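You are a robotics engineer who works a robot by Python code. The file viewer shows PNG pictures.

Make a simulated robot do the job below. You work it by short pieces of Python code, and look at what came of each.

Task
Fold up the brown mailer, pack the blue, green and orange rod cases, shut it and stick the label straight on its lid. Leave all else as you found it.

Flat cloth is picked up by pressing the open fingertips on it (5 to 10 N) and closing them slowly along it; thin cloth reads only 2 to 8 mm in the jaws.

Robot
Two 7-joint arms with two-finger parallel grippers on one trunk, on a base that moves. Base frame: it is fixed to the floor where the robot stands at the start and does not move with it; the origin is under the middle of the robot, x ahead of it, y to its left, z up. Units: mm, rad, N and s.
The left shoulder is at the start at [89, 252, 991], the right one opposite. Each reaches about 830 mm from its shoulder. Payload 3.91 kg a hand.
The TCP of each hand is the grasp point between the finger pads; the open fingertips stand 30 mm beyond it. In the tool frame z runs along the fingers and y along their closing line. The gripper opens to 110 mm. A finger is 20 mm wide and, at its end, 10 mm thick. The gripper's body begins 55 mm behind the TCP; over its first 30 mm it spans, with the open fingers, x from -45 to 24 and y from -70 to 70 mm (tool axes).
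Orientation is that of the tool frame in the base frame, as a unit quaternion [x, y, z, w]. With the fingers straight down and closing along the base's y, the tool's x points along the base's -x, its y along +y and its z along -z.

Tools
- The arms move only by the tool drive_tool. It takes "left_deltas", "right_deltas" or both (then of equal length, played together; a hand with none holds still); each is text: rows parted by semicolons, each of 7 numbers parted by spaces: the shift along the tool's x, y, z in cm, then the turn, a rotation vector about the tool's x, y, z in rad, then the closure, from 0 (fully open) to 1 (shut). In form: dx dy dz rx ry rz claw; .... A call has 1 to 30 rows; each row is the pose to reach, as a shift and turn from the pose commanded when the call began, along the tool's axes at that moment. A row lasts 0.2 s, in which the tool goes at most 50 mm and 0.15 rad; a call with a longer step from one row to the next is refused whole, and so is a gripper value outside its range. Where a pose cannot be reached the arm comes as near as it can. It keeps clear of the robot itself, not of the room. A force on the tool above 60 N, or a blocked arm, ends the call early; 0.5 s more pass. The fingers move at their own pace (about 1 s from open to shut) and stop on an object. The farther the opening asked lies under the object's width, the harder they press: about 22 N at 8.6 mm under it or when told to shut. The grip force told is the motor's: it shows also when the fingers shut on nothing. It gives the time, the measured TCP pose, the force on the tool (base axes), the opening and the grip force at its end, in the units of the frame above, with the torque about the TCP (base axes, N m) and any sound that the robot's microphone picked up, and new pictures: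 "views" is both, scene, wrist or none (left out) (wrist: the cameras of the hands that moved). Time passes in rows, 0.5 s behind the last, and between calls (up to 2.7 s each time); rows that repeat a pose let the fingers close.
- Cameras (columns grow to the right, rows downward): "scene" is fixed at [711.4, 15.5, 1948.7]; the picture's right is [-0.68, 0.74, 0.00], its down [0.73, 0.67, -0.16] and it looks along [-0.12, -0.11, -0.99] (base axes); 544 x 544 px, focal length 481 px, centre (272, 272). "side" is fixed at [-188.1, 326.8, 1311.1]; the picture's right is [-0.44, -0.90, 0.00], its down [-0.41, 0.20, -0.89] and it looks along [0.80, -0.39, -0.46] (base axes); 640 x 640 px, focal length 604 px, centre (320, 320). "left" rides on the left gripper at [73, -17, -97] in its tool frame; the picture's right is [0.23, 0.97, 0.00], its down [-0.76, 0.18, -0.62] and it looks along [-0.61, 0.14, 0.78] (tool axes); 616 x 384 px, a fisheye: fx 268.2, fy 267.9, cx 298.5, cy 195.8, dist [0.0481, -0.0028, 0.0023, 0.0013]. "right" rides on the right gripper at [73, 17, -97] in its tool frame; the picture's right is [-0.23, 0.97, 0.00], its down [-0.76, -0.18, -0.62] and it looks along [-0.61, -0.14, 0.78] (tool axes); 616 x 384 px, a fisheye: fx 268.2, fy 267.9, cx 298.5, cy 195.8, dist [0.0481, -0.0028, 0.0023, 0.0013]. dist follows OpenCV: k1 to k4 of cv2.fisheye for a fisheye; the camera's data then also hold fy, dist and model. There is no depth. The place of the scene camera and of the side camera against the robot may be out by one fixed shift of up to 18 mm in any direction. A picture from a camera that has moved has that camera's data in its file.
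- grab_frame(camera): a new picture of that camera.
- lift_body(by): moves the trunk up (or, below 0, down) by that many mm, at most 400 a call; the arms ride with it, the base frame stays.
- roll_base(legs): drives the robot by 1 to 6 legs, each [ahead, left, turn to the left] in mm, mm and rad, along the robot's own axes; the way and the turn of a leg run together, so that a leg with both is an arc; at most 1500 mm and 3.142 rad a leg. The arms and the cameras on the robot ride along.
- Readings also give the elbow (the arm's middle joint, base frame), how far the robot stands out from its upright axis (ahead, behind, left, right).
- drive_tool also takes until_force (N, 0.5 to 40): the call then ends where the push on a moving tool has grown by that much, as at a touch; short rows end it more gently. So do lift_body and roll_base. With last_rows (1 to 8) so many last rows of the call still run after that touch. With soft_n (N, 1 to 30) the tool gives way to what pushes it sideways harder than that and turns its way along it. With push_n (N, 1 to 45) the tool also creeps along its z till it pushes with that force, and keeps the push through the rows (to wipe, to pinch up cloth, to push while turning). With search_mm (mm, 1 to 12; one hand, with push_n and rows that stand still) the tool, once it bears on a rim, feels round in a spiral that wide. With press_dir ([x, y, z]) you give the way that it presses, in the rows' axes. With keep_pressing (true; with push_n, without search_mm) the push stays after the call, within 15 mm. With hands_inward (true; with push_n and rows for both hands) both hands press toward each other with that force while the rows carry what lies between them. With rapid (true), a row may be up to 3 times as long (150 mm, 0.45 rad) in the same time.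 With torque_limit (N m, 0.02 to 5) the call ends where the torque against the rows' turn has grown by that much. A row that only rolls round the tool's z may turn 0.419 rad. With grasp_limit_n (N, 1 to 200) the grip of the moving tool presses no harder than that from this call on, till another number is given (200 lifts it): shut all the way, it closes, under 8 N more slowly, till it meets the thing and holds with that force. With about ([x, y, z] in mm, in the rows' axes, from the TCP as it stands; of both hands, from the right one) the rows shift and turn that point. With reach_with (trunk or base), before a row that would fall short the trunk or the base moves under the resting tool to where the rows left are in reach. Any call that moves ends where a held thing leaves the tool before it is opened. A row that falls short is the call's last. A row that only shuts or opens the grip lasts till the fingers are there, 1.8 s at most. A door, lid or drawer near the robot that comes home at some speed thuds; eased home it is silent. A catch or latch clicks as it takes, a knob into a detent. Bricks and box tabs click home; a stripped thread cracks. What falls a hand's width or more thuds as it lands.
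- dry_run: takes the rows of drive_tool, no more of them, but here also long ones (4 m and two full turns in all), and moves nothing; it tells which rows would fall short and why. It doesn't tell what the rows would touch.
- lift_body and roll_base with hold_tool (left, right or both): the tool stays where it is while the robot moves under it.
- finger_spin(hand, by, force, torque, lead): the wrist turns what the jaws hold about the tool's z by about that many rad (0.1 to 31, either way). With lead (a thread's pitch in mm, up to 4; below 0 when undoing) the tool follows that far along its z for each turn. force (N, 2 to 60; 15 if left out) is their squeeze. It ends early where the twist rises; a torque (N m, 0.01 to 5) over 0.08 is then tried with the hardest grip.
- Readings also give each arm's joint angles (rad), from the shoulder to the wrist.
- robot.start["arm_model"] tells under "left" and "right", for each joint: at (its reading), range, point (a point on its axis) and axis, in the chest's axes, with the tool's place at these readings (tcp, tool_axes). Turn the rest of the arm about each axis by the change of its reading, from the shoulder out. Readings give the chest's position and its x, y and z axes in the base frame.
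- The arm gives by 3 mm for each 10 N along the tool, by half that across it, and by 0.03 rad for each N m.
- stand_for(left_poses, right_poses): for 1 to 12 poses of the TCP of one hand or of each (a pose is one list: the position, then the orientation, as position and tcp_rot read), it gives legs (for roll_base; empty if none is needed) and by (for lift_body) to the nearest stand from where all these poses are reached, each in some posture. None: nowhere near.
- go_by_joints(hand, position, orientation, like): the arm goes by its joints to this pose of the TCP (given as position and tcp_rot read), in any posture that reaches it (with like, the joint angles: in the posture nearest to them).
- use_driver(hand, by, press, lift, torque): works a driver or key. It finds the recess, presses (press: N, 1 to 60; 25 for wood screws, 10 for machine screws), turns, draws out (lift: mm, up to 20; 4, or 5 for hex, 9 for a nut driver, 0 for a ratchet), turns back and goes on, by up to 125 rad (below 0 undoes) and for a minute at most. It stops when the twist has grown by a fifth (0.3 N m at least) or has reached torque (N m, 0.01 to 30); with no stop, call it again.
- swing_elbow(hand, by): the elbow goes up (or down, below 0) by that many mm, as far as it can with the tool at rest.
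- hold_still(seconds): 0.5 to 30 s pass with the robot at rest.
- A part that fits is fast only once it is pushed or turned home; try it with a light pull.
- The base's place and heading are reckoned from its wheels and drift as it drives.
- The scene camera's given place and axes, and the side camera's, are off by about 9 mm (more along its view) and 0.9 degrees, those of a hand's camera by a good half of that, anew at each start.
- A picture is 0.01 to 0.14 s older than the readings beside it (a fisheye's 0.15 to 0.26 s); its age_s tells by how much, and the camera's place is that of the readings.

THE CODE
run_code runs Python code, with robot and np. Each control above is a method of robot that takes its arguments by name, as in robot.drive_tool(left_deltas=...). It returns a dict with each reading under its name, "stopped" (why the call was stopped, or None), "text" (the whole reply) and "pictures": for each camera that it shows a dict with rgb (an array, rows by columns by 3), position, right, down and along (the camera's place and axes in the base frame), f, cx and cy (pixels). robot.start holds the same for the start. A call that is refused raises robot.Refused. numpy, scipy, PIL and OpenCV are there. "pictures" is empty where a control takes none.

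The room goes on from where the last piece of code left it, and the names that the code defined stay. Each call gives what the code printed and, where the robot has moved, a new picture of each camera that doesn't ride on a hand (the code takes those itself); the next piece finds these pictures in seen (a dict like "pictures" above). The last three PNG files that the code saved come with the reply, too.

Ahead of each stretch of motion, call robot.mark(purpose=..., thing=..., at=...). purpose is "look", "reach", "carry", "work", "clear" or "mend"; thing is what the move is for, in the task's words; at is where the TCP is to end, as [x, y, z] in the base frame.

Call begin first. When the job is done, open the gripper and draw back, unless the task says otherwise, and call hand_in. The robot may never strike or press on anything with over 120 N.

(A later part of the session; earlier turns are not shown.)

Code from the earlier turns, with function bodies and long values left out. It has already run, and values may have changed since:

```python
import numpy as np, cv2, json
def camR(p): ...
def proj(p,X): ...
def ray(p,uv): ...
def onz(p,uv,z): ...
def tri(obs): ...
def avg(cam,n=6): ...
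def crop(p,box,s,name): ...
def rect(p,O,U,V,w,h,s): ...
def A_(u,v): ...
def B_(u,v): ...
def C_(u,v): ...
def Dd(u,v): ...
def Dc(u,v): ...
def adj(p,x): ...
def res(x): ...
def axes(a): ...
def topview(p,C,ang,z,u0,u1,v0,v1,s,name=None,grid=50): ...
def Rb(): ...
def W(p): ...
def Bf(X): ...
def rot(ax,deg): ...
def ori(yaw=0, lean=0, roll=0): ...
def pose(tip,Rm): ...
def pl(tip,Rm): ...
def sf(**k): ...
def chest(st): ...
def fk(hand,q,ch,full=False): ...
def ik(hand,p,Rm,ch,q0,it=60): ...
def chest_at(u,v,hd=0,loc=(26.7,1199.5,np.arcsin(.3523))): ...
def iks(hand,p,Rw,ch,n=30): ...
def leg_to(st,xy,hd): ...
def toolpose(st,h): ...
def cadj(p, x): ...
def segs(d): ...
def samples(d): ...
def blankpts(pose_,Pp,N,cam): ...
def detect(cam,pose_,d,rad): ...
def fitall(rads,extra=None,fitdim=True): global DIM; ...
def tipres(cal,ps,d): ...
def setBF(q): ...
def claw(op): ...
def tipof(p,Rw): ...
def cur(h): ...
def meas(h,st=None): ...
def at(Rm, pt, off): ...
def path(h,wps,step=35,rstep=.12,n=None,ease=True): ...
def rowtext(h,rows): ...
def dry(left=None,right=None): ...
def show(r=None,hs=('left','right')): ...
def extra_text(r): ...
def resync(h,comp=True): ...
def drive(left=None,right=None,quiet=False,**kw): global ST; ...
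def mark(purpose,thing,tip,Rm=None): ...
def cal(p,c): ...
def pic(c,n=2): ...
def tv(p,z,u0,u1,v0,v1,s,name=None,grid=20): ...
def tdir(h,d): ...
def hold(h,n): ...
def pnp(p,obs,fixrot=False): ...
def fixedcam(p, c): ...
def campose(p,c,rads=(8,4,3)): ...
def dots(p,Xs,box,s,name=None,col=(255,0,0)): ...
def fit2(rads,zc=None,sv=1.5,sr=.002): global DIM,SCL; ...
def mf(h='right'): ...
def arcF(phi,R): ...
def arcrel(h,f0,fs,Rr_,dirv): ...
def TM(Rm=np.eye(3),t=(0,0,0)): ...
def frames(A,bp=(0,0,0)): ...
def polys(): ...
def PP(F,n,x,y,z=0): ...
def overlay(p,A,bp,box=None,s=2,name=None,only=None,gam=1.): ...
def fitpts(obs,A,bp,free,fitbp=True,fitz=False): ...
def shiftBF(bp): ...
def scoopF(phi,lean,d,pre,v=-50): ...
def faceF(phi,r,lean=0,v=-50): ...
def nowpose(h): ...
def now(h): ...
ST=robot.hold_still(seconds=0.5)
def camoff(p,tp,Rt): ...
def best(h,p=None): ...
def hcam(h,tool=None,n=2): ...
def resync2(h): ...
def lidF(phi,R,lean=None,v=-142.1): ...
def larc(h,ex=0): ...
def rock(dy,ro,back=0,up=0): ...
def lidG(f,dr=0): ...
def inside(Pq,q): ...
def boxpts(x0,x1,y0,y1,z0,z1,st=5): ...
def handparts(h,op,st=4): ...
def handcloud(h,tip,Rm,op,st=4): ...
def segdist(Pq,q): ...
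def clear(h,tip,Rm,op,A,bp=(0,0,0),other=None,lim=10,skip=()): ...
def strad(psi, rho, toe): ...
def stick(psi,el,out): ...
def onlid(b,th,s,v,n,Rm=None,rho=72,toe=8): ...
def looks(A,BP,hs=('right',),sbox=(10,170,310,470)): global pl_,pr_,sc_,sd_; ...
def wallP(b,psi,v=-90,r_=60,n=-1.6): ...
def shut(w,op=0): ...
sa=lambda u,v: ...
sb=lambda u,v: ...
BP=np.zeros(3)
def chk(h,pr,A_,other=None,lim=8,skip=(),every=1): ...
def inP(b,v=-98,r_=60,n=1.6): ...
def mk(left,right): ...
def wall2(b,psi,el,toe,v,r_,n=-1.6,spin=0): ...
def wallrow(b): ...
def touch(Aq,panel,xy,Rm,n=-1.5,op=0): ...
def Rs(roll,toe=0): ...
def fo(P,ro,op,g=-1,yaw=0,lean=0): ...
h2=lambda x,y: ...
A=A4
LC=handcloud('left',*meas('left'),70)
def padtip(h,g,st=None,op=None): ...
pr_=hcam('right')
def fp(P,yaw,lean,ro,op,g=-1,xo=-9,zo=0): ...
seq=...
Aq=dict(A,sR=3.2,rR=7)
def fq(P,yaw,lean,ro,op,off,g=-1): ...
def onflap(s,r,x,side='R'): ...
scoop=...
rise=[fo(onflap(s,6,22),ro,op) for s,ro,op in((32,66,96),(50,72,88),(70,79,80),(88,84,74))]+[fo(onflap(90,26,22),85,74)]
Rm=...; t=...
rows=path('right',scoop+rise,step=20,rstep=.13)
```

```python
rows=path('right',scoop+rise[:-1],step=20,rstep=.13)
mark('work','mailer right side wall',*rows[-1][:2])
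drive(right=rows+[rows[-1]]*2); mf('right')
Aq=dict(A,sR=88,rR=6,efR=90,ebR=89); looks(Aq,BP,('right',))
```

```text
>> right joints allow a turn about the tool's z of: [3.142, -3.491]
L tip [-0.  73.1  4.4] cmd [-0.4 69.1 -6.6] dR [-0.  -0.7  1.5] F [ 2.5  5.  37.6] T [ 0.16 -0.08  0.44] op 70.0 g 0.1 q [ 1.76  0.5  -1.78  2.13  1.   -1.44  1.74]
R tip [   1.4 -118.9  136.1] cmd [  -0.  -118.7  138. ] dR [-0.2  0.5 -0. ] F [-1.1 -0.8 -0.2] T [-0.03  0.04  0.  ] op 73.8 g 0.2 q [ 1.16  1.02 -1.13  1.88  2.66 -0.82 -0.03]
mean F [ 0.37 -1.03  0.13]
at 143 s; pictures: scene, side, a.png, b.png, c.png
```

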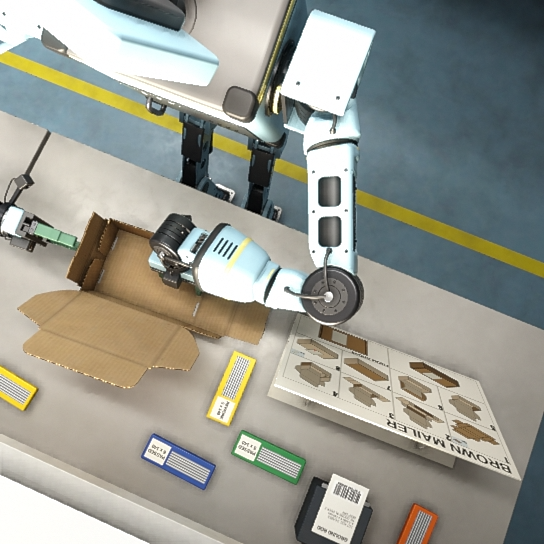

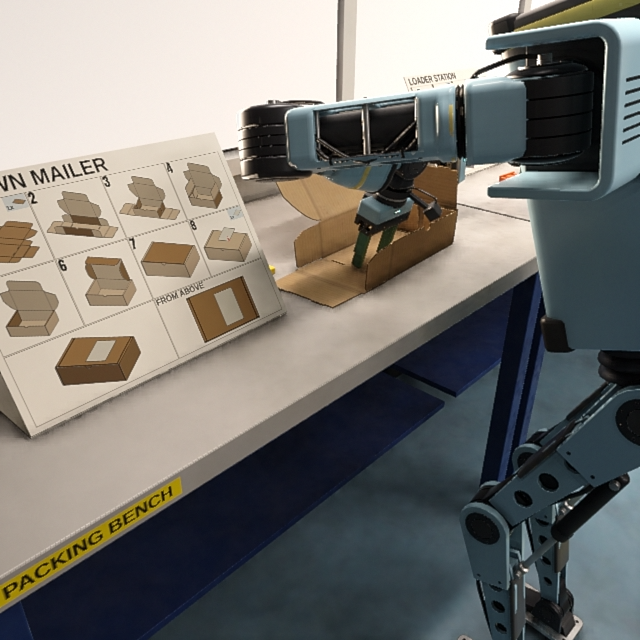

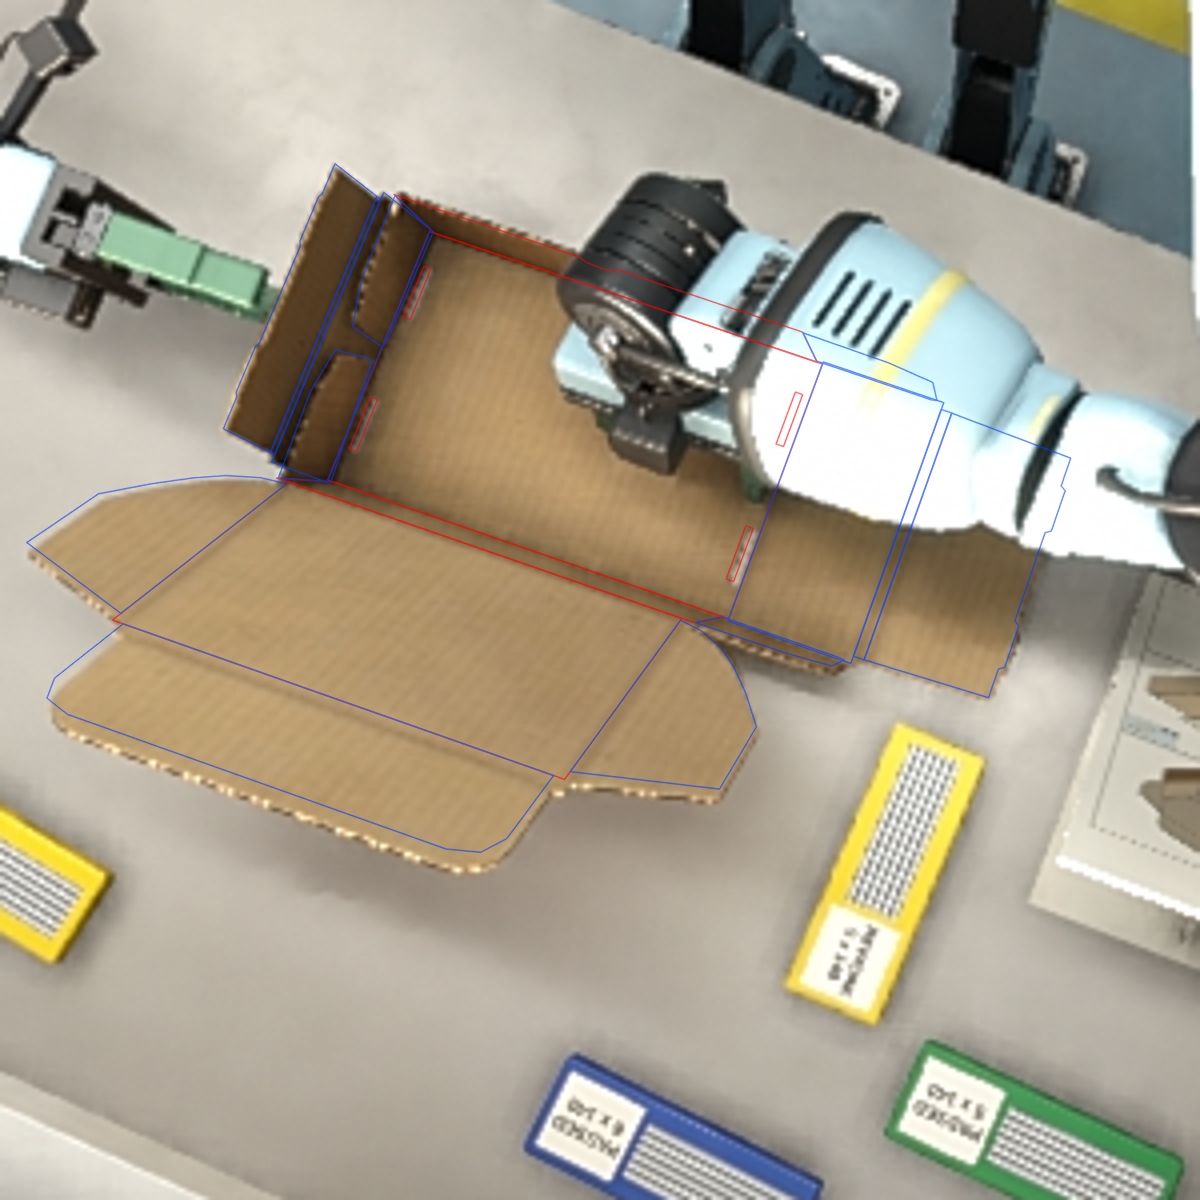

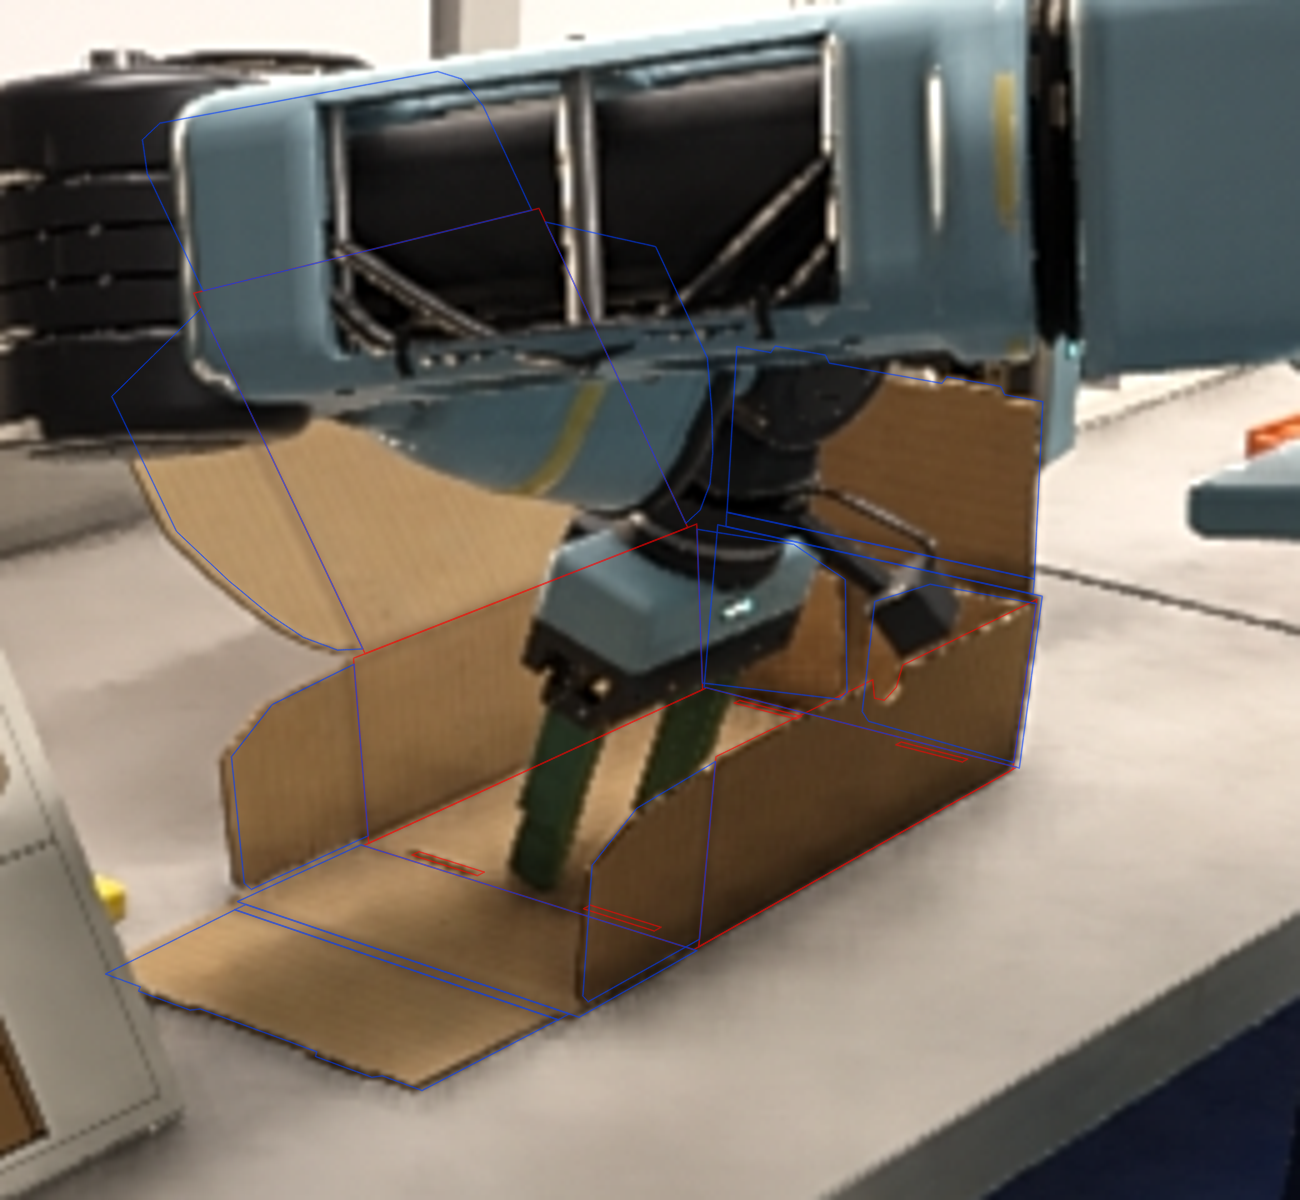

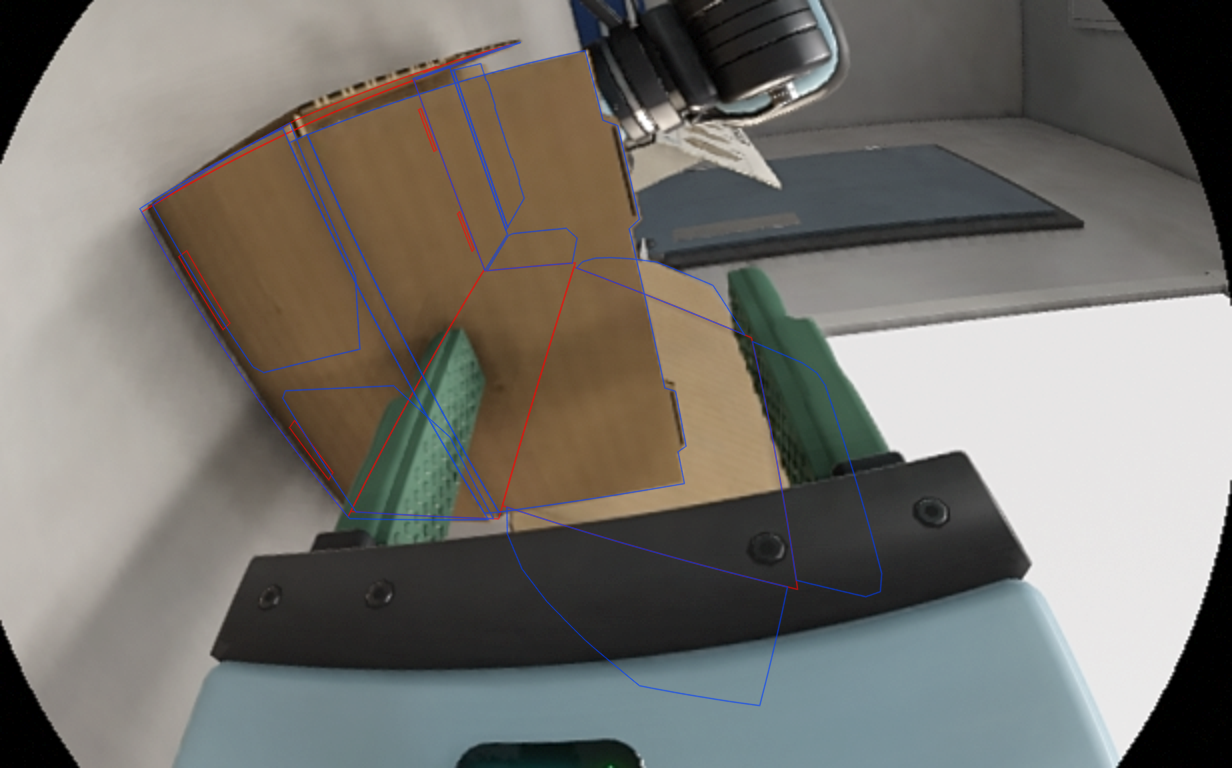

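```python
P1=onflap(90,26,22)+[0,2.5,0]
wps=[fo(P1,85,74),fo(P1+[0,-0.5,-2],85,46)]
rows=path('right',[wps[0]],n=2,ease=False); rows+= [shut(fo(P1+[0,0,-1],85,60),60),shut(wps[1],46)]
mark('work','mailer right inner wall',*rows[-1][:2])
drive(right=rows+[rows[-1]]*2); mf('right')
Aq=dict(A,sR=90,rR=26,efR=90,ebR=90,b=82); looks(Aq,BP,('right',))
```

```text
>> right joints allow a turn about the tool's z of: [3.142, -3.491]
L tip [ 0.  73.1  4.4] cmd [-0.4 69.1 -6.6] dR [-0.1 -0.9  1.5] F [ 3.4  5.9 37.8] T [ 0.17 -0.09  0.4 ] op 70.0 g 0.1 q [ 1.76  0.5  -1.78  2.13  1.   -1.44  1.74]
R tip [   2.6 -106.5  123.8] cmd [  -0.  -106.5  120.4] dR [ 0.1  0.2 -0.2] F [-0.4 -2.6  8.7] T [ 0.17 -0.    0.  ] op 44.7 g 0.1 q [ 1.02  0.94 -0.99  1.86  2.56 -0.84  0.  ]
mean F [-0.72 -3.08  9.48]
at 144 s; pictures: scene, side, a.png, b.png, c.png
```

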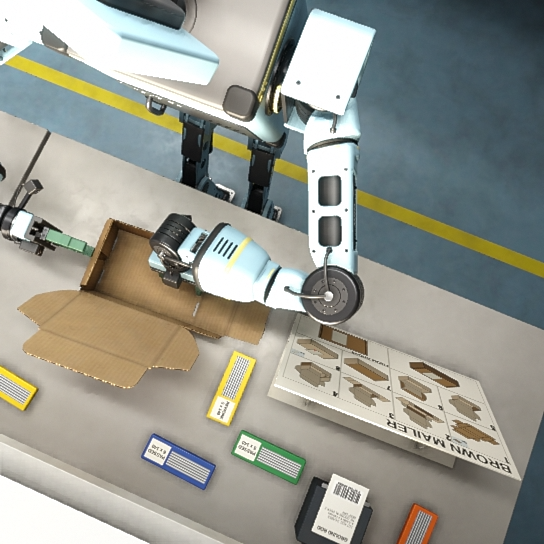

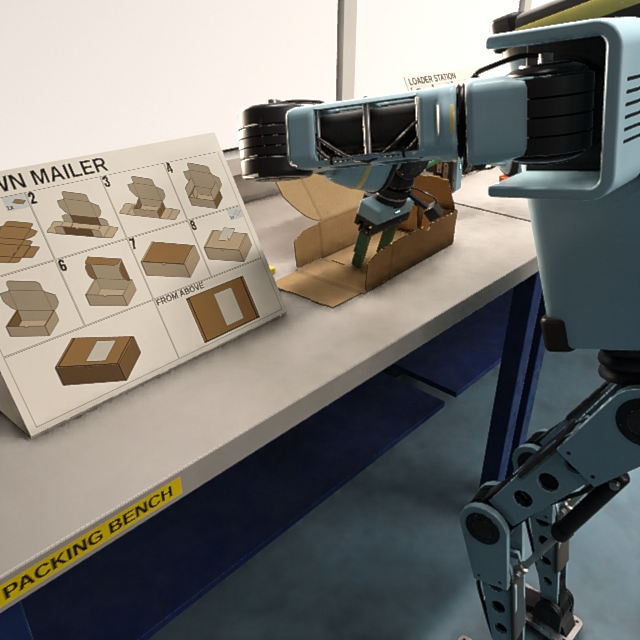

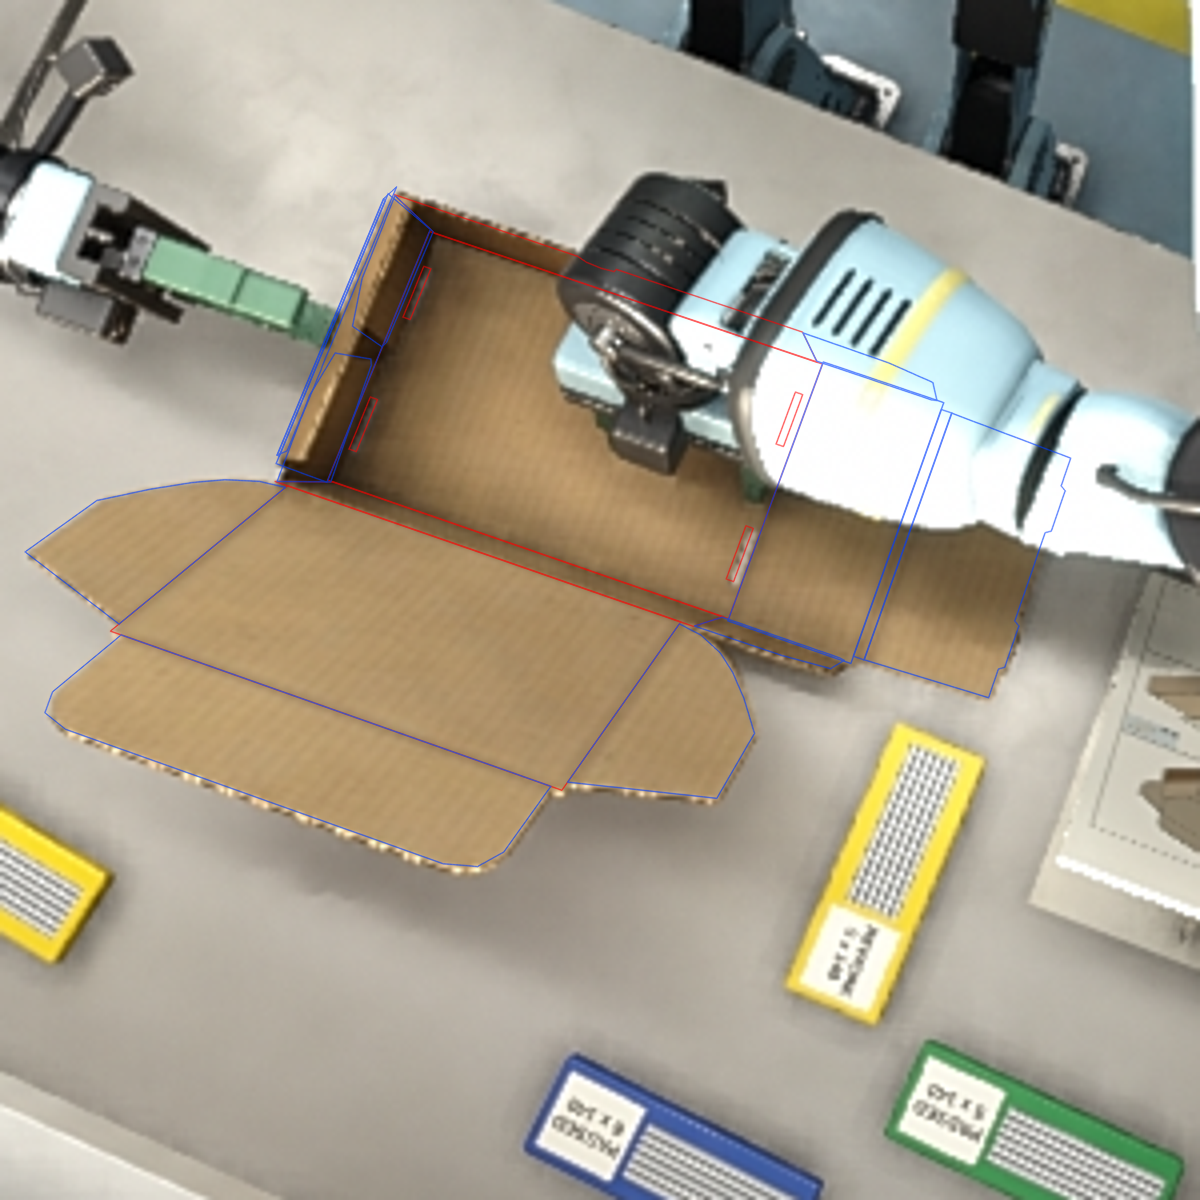

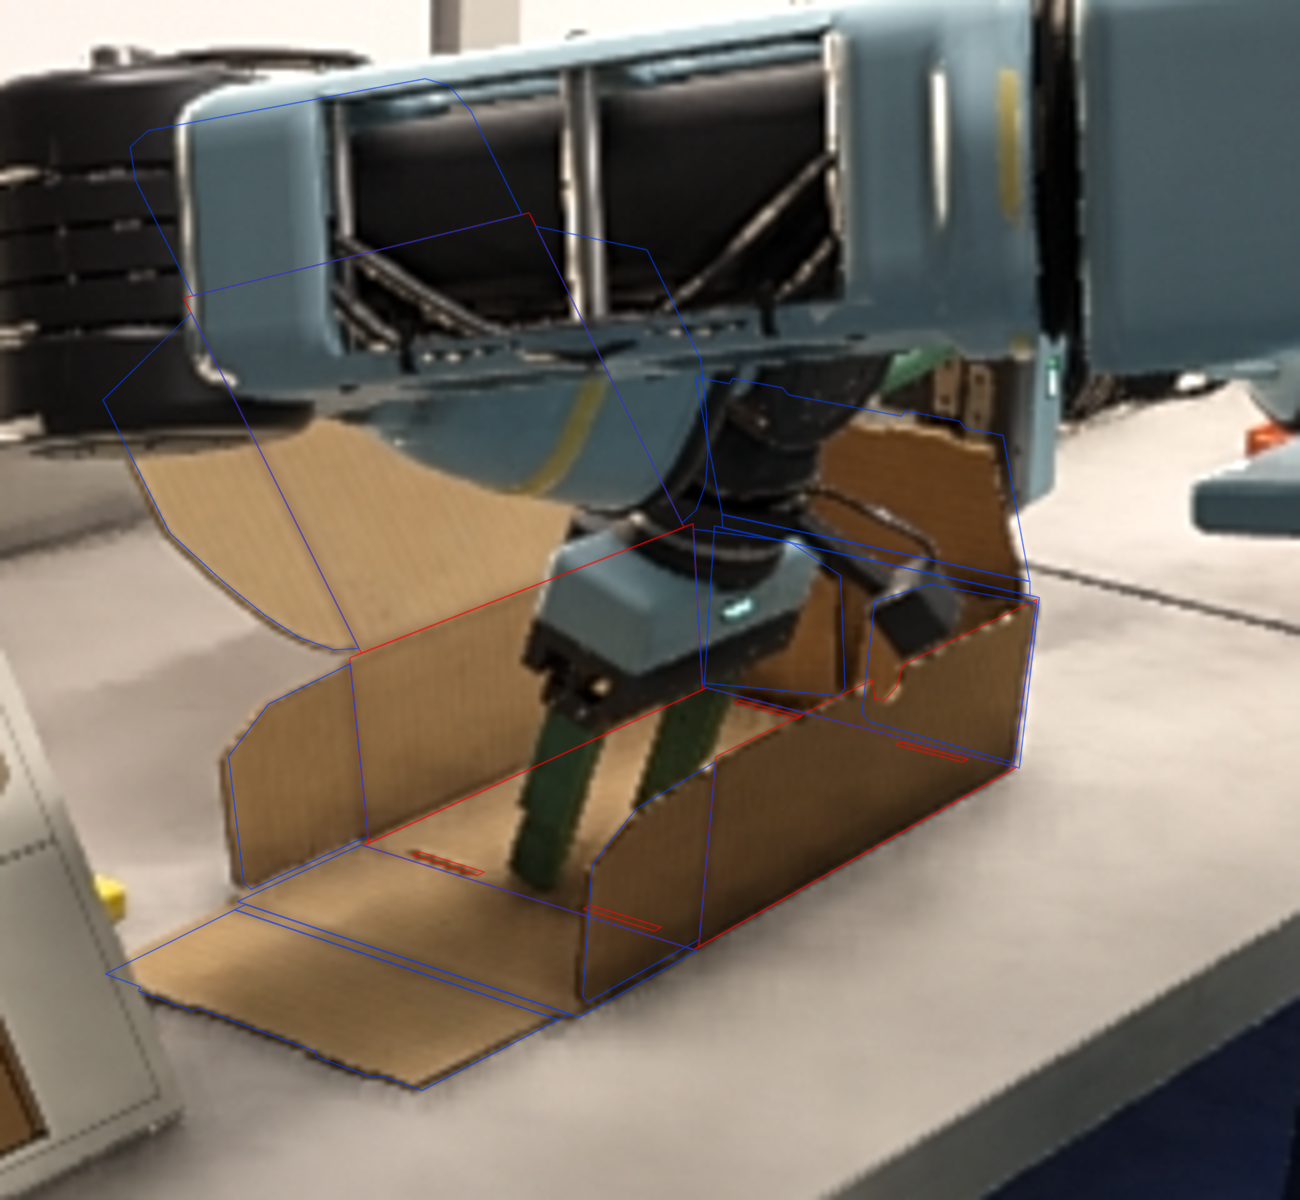

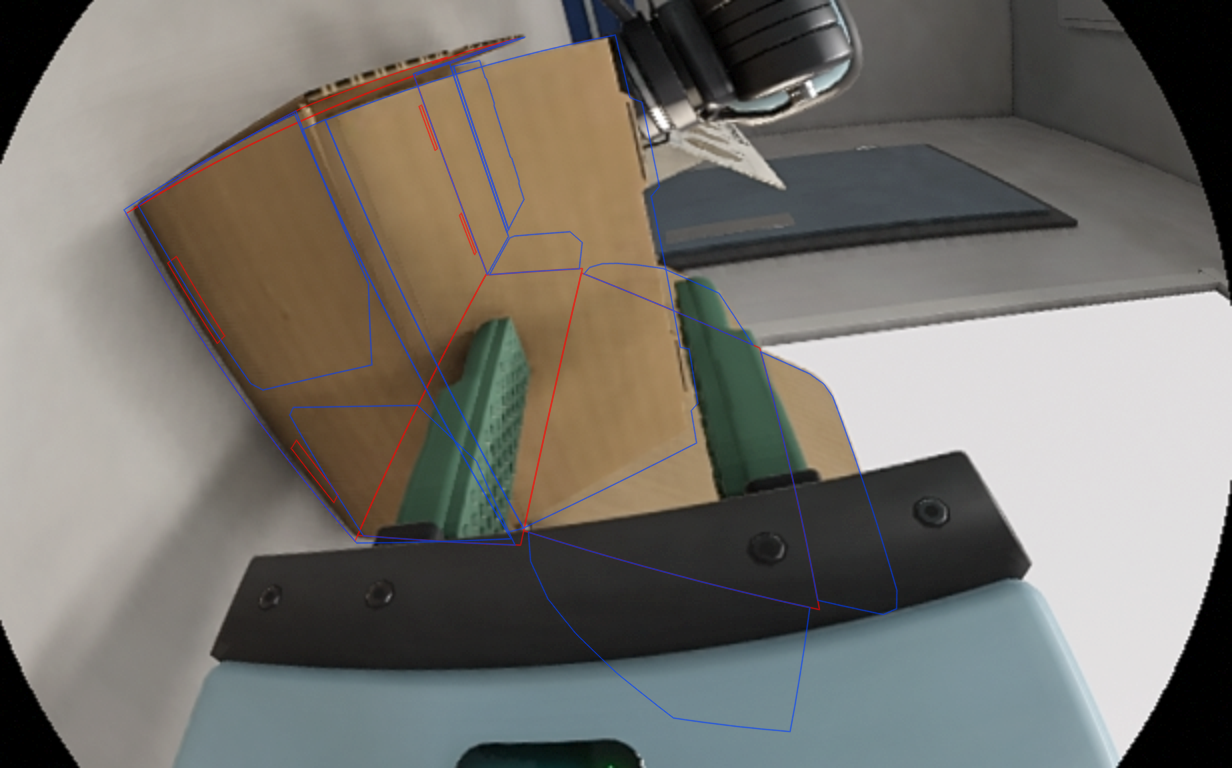

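```python
wps=[fo((0,-120,89),85,46),fo((0,-123.5,74),85,46),fo((0,-123,61),80,46),fo((0,-122.5,58.5),60,46),fo((0,-122.5,56),40,46),fo((0,-122.5,53),24,46)]
for t,Rm,op in wps:
    Pi=t+Rm@[0,op/2,0]; print(Pi.round(1),'r',np.hypot(Pi[1]+116,Pi[2]-75).round(1),'phi',np.degrees(np.arctan2(Pi[1]+116,Pi[2]-75)).round(),clear('right',t,Rm,op,dict(A,sR=90,rR=90,efR=90,ebR=90),BP,LC,8,skip=('rR','mR')))
rows=path('right',wps,step=15,rstep=.13); print(len(rows)); dry(right=rows)
mark('work','mailer right inner wall',*rows[-1][:2])
drive(right=rows+[rows[-1]]*2); mf('right')
Aq=dict(A,sR=90,rR=93,efR=90,ebR=90,b=84); looks(Aq,BP,('right','left'))
```

```text
[   0.  -116.   134.8] r 59.8 phi 0.0 {'fin-/sR': 6.1}
[   0.  -119.5  119.8] r 45.0 phi -4.0 {'fin-/efR': 7.2, 'fin-/ebR': 6.0, 'fin-/sR': 2.2}
[   0.  -115.   106.3] r 31.3 phi 2.0 {'fin-/efR': 4.8, 'fin-/ebR': 4.6, 'fin-/sR': 1.4}
[  0.  -99.5  98.3] r 28.6 phi 35.0 {'fin-/efR': 4.1, 'fin-/ebR': 4.1, 'fin-/sR': 0.9}
[  0.  -87.3  85.6] r 30.6 phi 70.0 {'fin-/efR': 4.1, 'fin-/ebR': 4.1, 'fin-/sR': 0.9}
[  0.  -80.5  71.7] r 35.7 phi 95.0 {'fin-/efR': 4.1, 'fin-/ebR': 4.1, 'fin-/sR': 0.9}
14
every row is in reach
  >> right joints allow a turn about the tool's z of: [1.745, -4.189]
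L tip [-0.  73.1  4.4] cmd [-0.4 69.1 -6.6] dR [-0.  -0.7  1.5] F [ 3.1  5.7 34.7] T [ 0.12 -0.08  0.41] op 70.0 g 0.0 q [ 1.76  0.5  -1.78  2.13  1.01 -1.44  1.74]
R tip [   1.7 -101.7   62.6] cmd [  -0.  -101.5   62.4] dR [-0.  -0.2  0.3] F [ 0.5 -0.2  3. ] T [ 0.11 -0.02  0.02] op 46.8 g 0.8 q [ 1.64  0.76 -1.45  2.03  1.51 -1.2   1.18]
mean F [-0.37 -0.68  2.9 ]
at 147 s; pictures: scene, side, a.png, b.png, c.png
```

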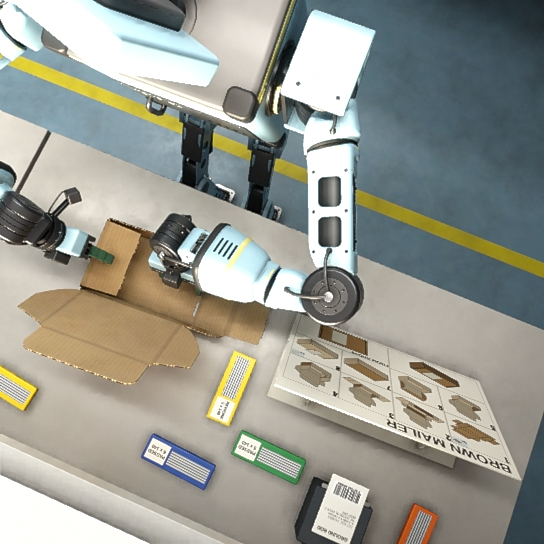

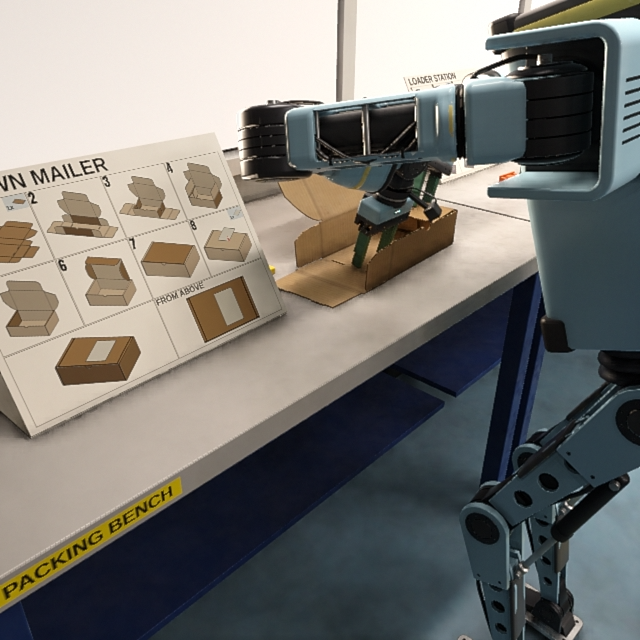

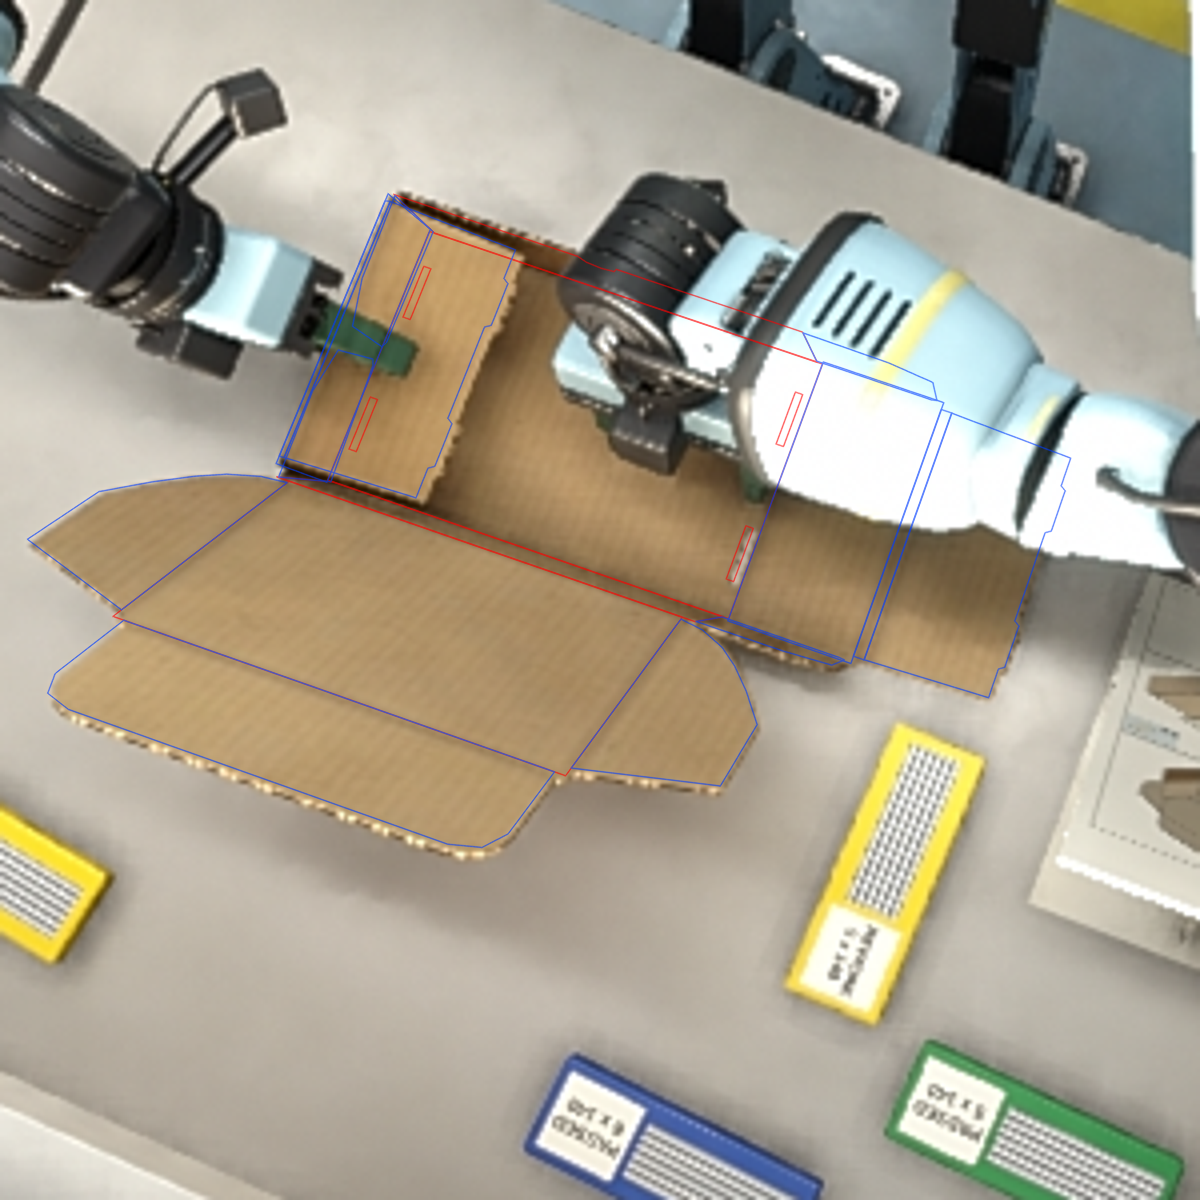

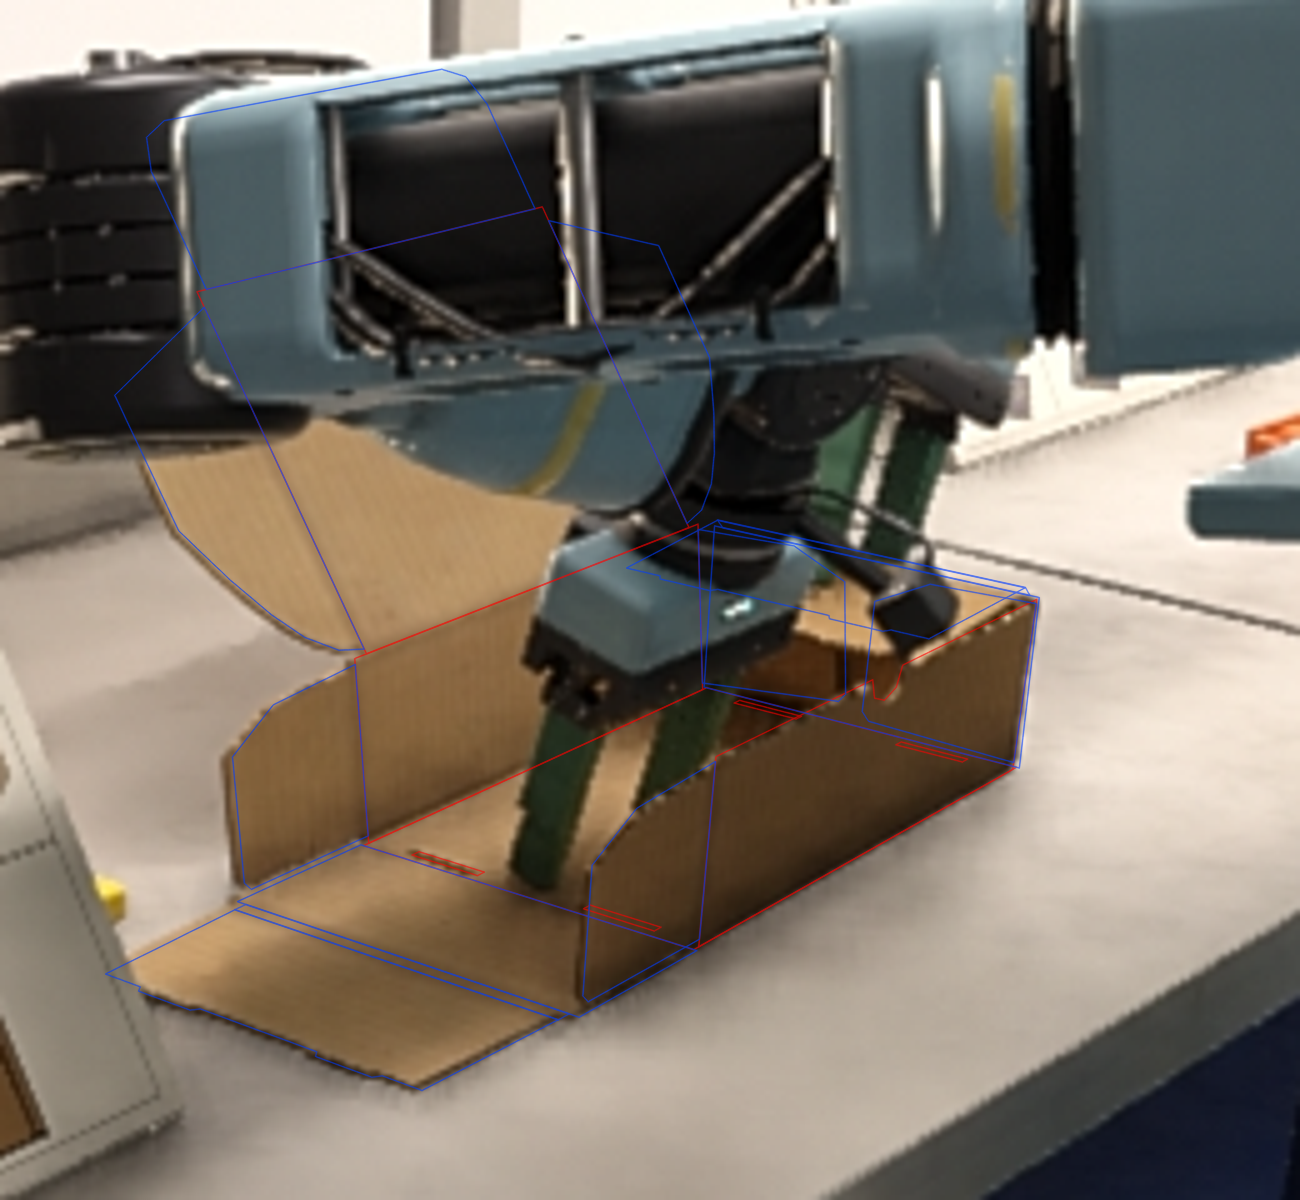

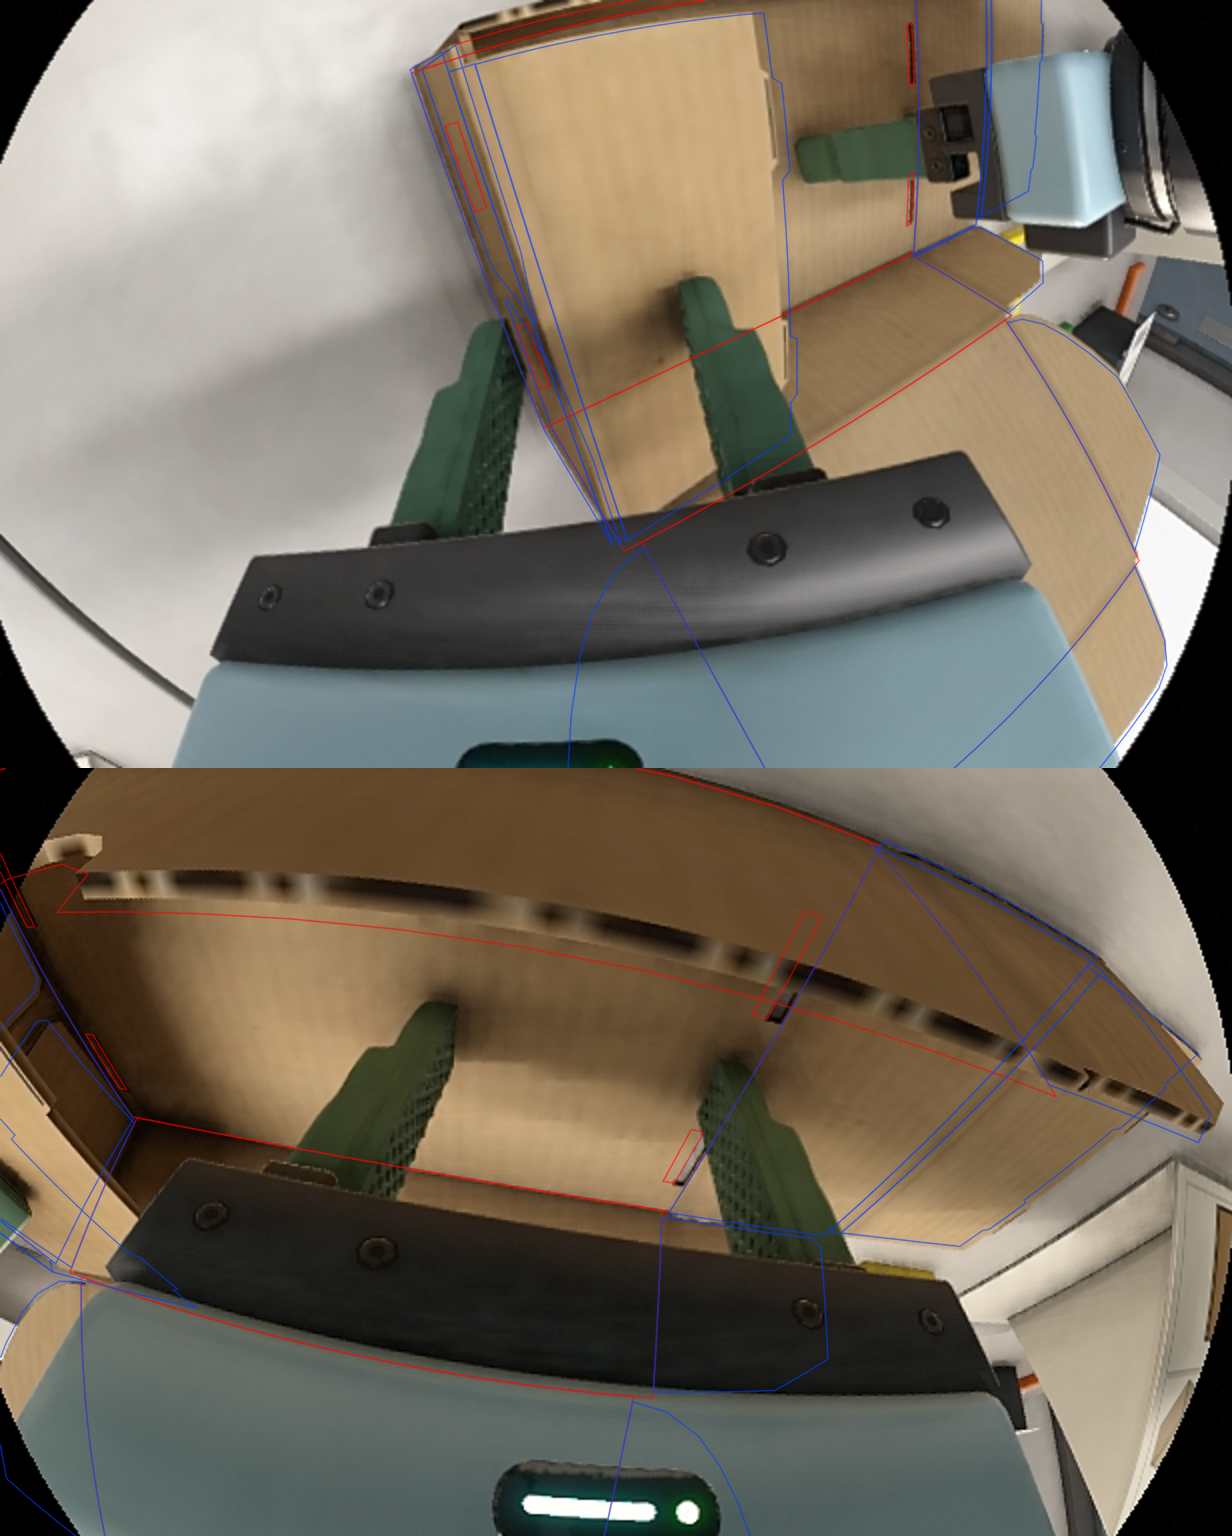

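```python
wps=[fo((0,-122.5,45.5),14,39),fo((0,-122.5,41),6,29),fo((0,-122.3,38.5),2,18.5),fo((0,-121.8,37),0,9)]
rows=path('right',wps,n=8,ease=False)
tE=np.array([0,-117.2,37]); rows+=[(tE,ori(),claw(3)),(tE,ori(),1.0),(tE,ori(),1.0)]
print([round(110*(1-r[2])) for r in rows]); chk('right',rows[-2:],dict(A,sR=90,rR=180,efR=90,ebR=90),LC,8,skip=('rR','mR','sR','efR','ebR')); dry(right=rows)
mark('work','mailer right inner wall',tE,ori())
r=drive(right=rows); mf('right'); print(r['text'][-900:])
A.update(sR=90,rR=180,efR=90,ebR=90,b=86,f=89)
```

```text
[44, 42, 40, 36, 32, 28, 20, 9, 3, 0, 0]
every row is in reach
  >> right joints allow a turn about the tool's z of: [1.745, -4.363]
L tip [-0.1 73.   4.4] cmd [-0.4 69.1 -6.6] dR [-0.1 -0.9  1.5] F [ 4.2  1.8 35.2] T [ 0.22 -0.09  0.45] op 70.0 g 0.0 q [ 1.76  0.5  -1.78  2.13  1.   -1.44  1.74]
R tip [   1.7 -110.4   41.9] cmd [   0.  -117.2   37. ] dR [ 1.4 -0.2 -0.1] F [-0.6 12.5 13.6] T [ 0.56  0.04 -0.1 ] op 18.3 g 20.0 q [ 1.75  0.55 -1.58  1.96  1.39 -1.51  1.36]
mean F [-0.   12.07 13.13]
 3.62, 35.3]
left_still pressing with: 36
left_ft_torque: [0.24, 0.01, 0.45]
left_opening: 70.0
left_gripper_force: 0.0
left_joint angles: [1.759, 0.499, -1.784, 2.126, 1.005, -1.445, 1.737]
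left_elbow: [554.9, 16.0, 1133.6]
right_position: [801.6, -404.7, 932.9]
right_tcp_rot: [-0.215, 0.976, 0.012, -0.001]
right_force: [-5.8, 11.1, 13.6]
right_mean force: [-5.09, 10.94, 13.13]
right_ft_torque: [0.49, 0.27, -0.1]
right_opening: 18.3
right_gripper_force: 20.0
right_joint angles: [1.747, 0.553, -1.58, 1.958, 1.393, -1.508, 1.361]
right_elbow: [849.6, -716.7, 1136.9]
right joints allow a turn about the tool's z of: [1.745, -4.363]
trunk travel left (down, up): [-451.0, 63.0]
robot x, y, heading: [381.3, -471.8, 0.388]
stands out: [463.0, 280.0, 453.0, 460.0]
chest position: [401.2, -462.1, 1200.2]
chest axes: [[0.8681, 0.3538, -0.3483], [-0.3778, 0.9259, -0.0011], [0.3221, 0.1326, 0.9374]]
at 150 s; pictures: scene, side
```

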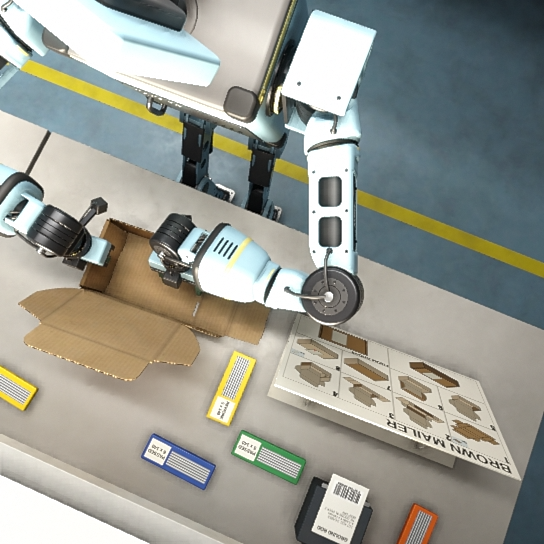

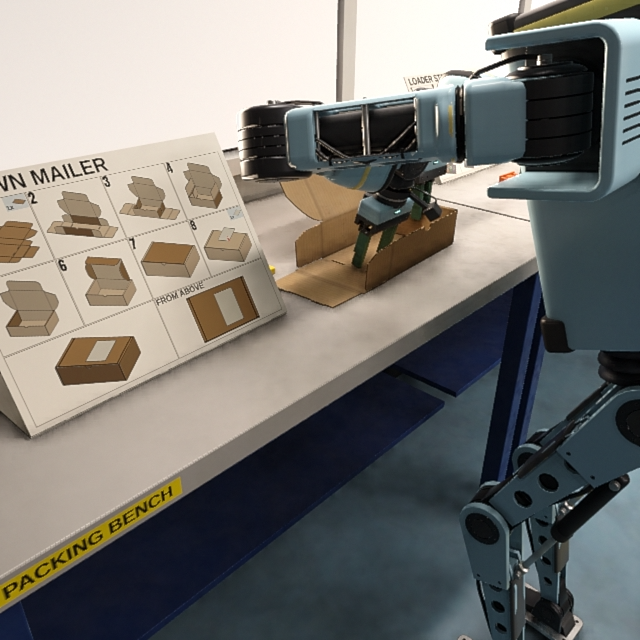

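```python
looks(A,BP,('right','left'))
```

```text
at 150 s; pictures: a.png, b.png, c.png
```

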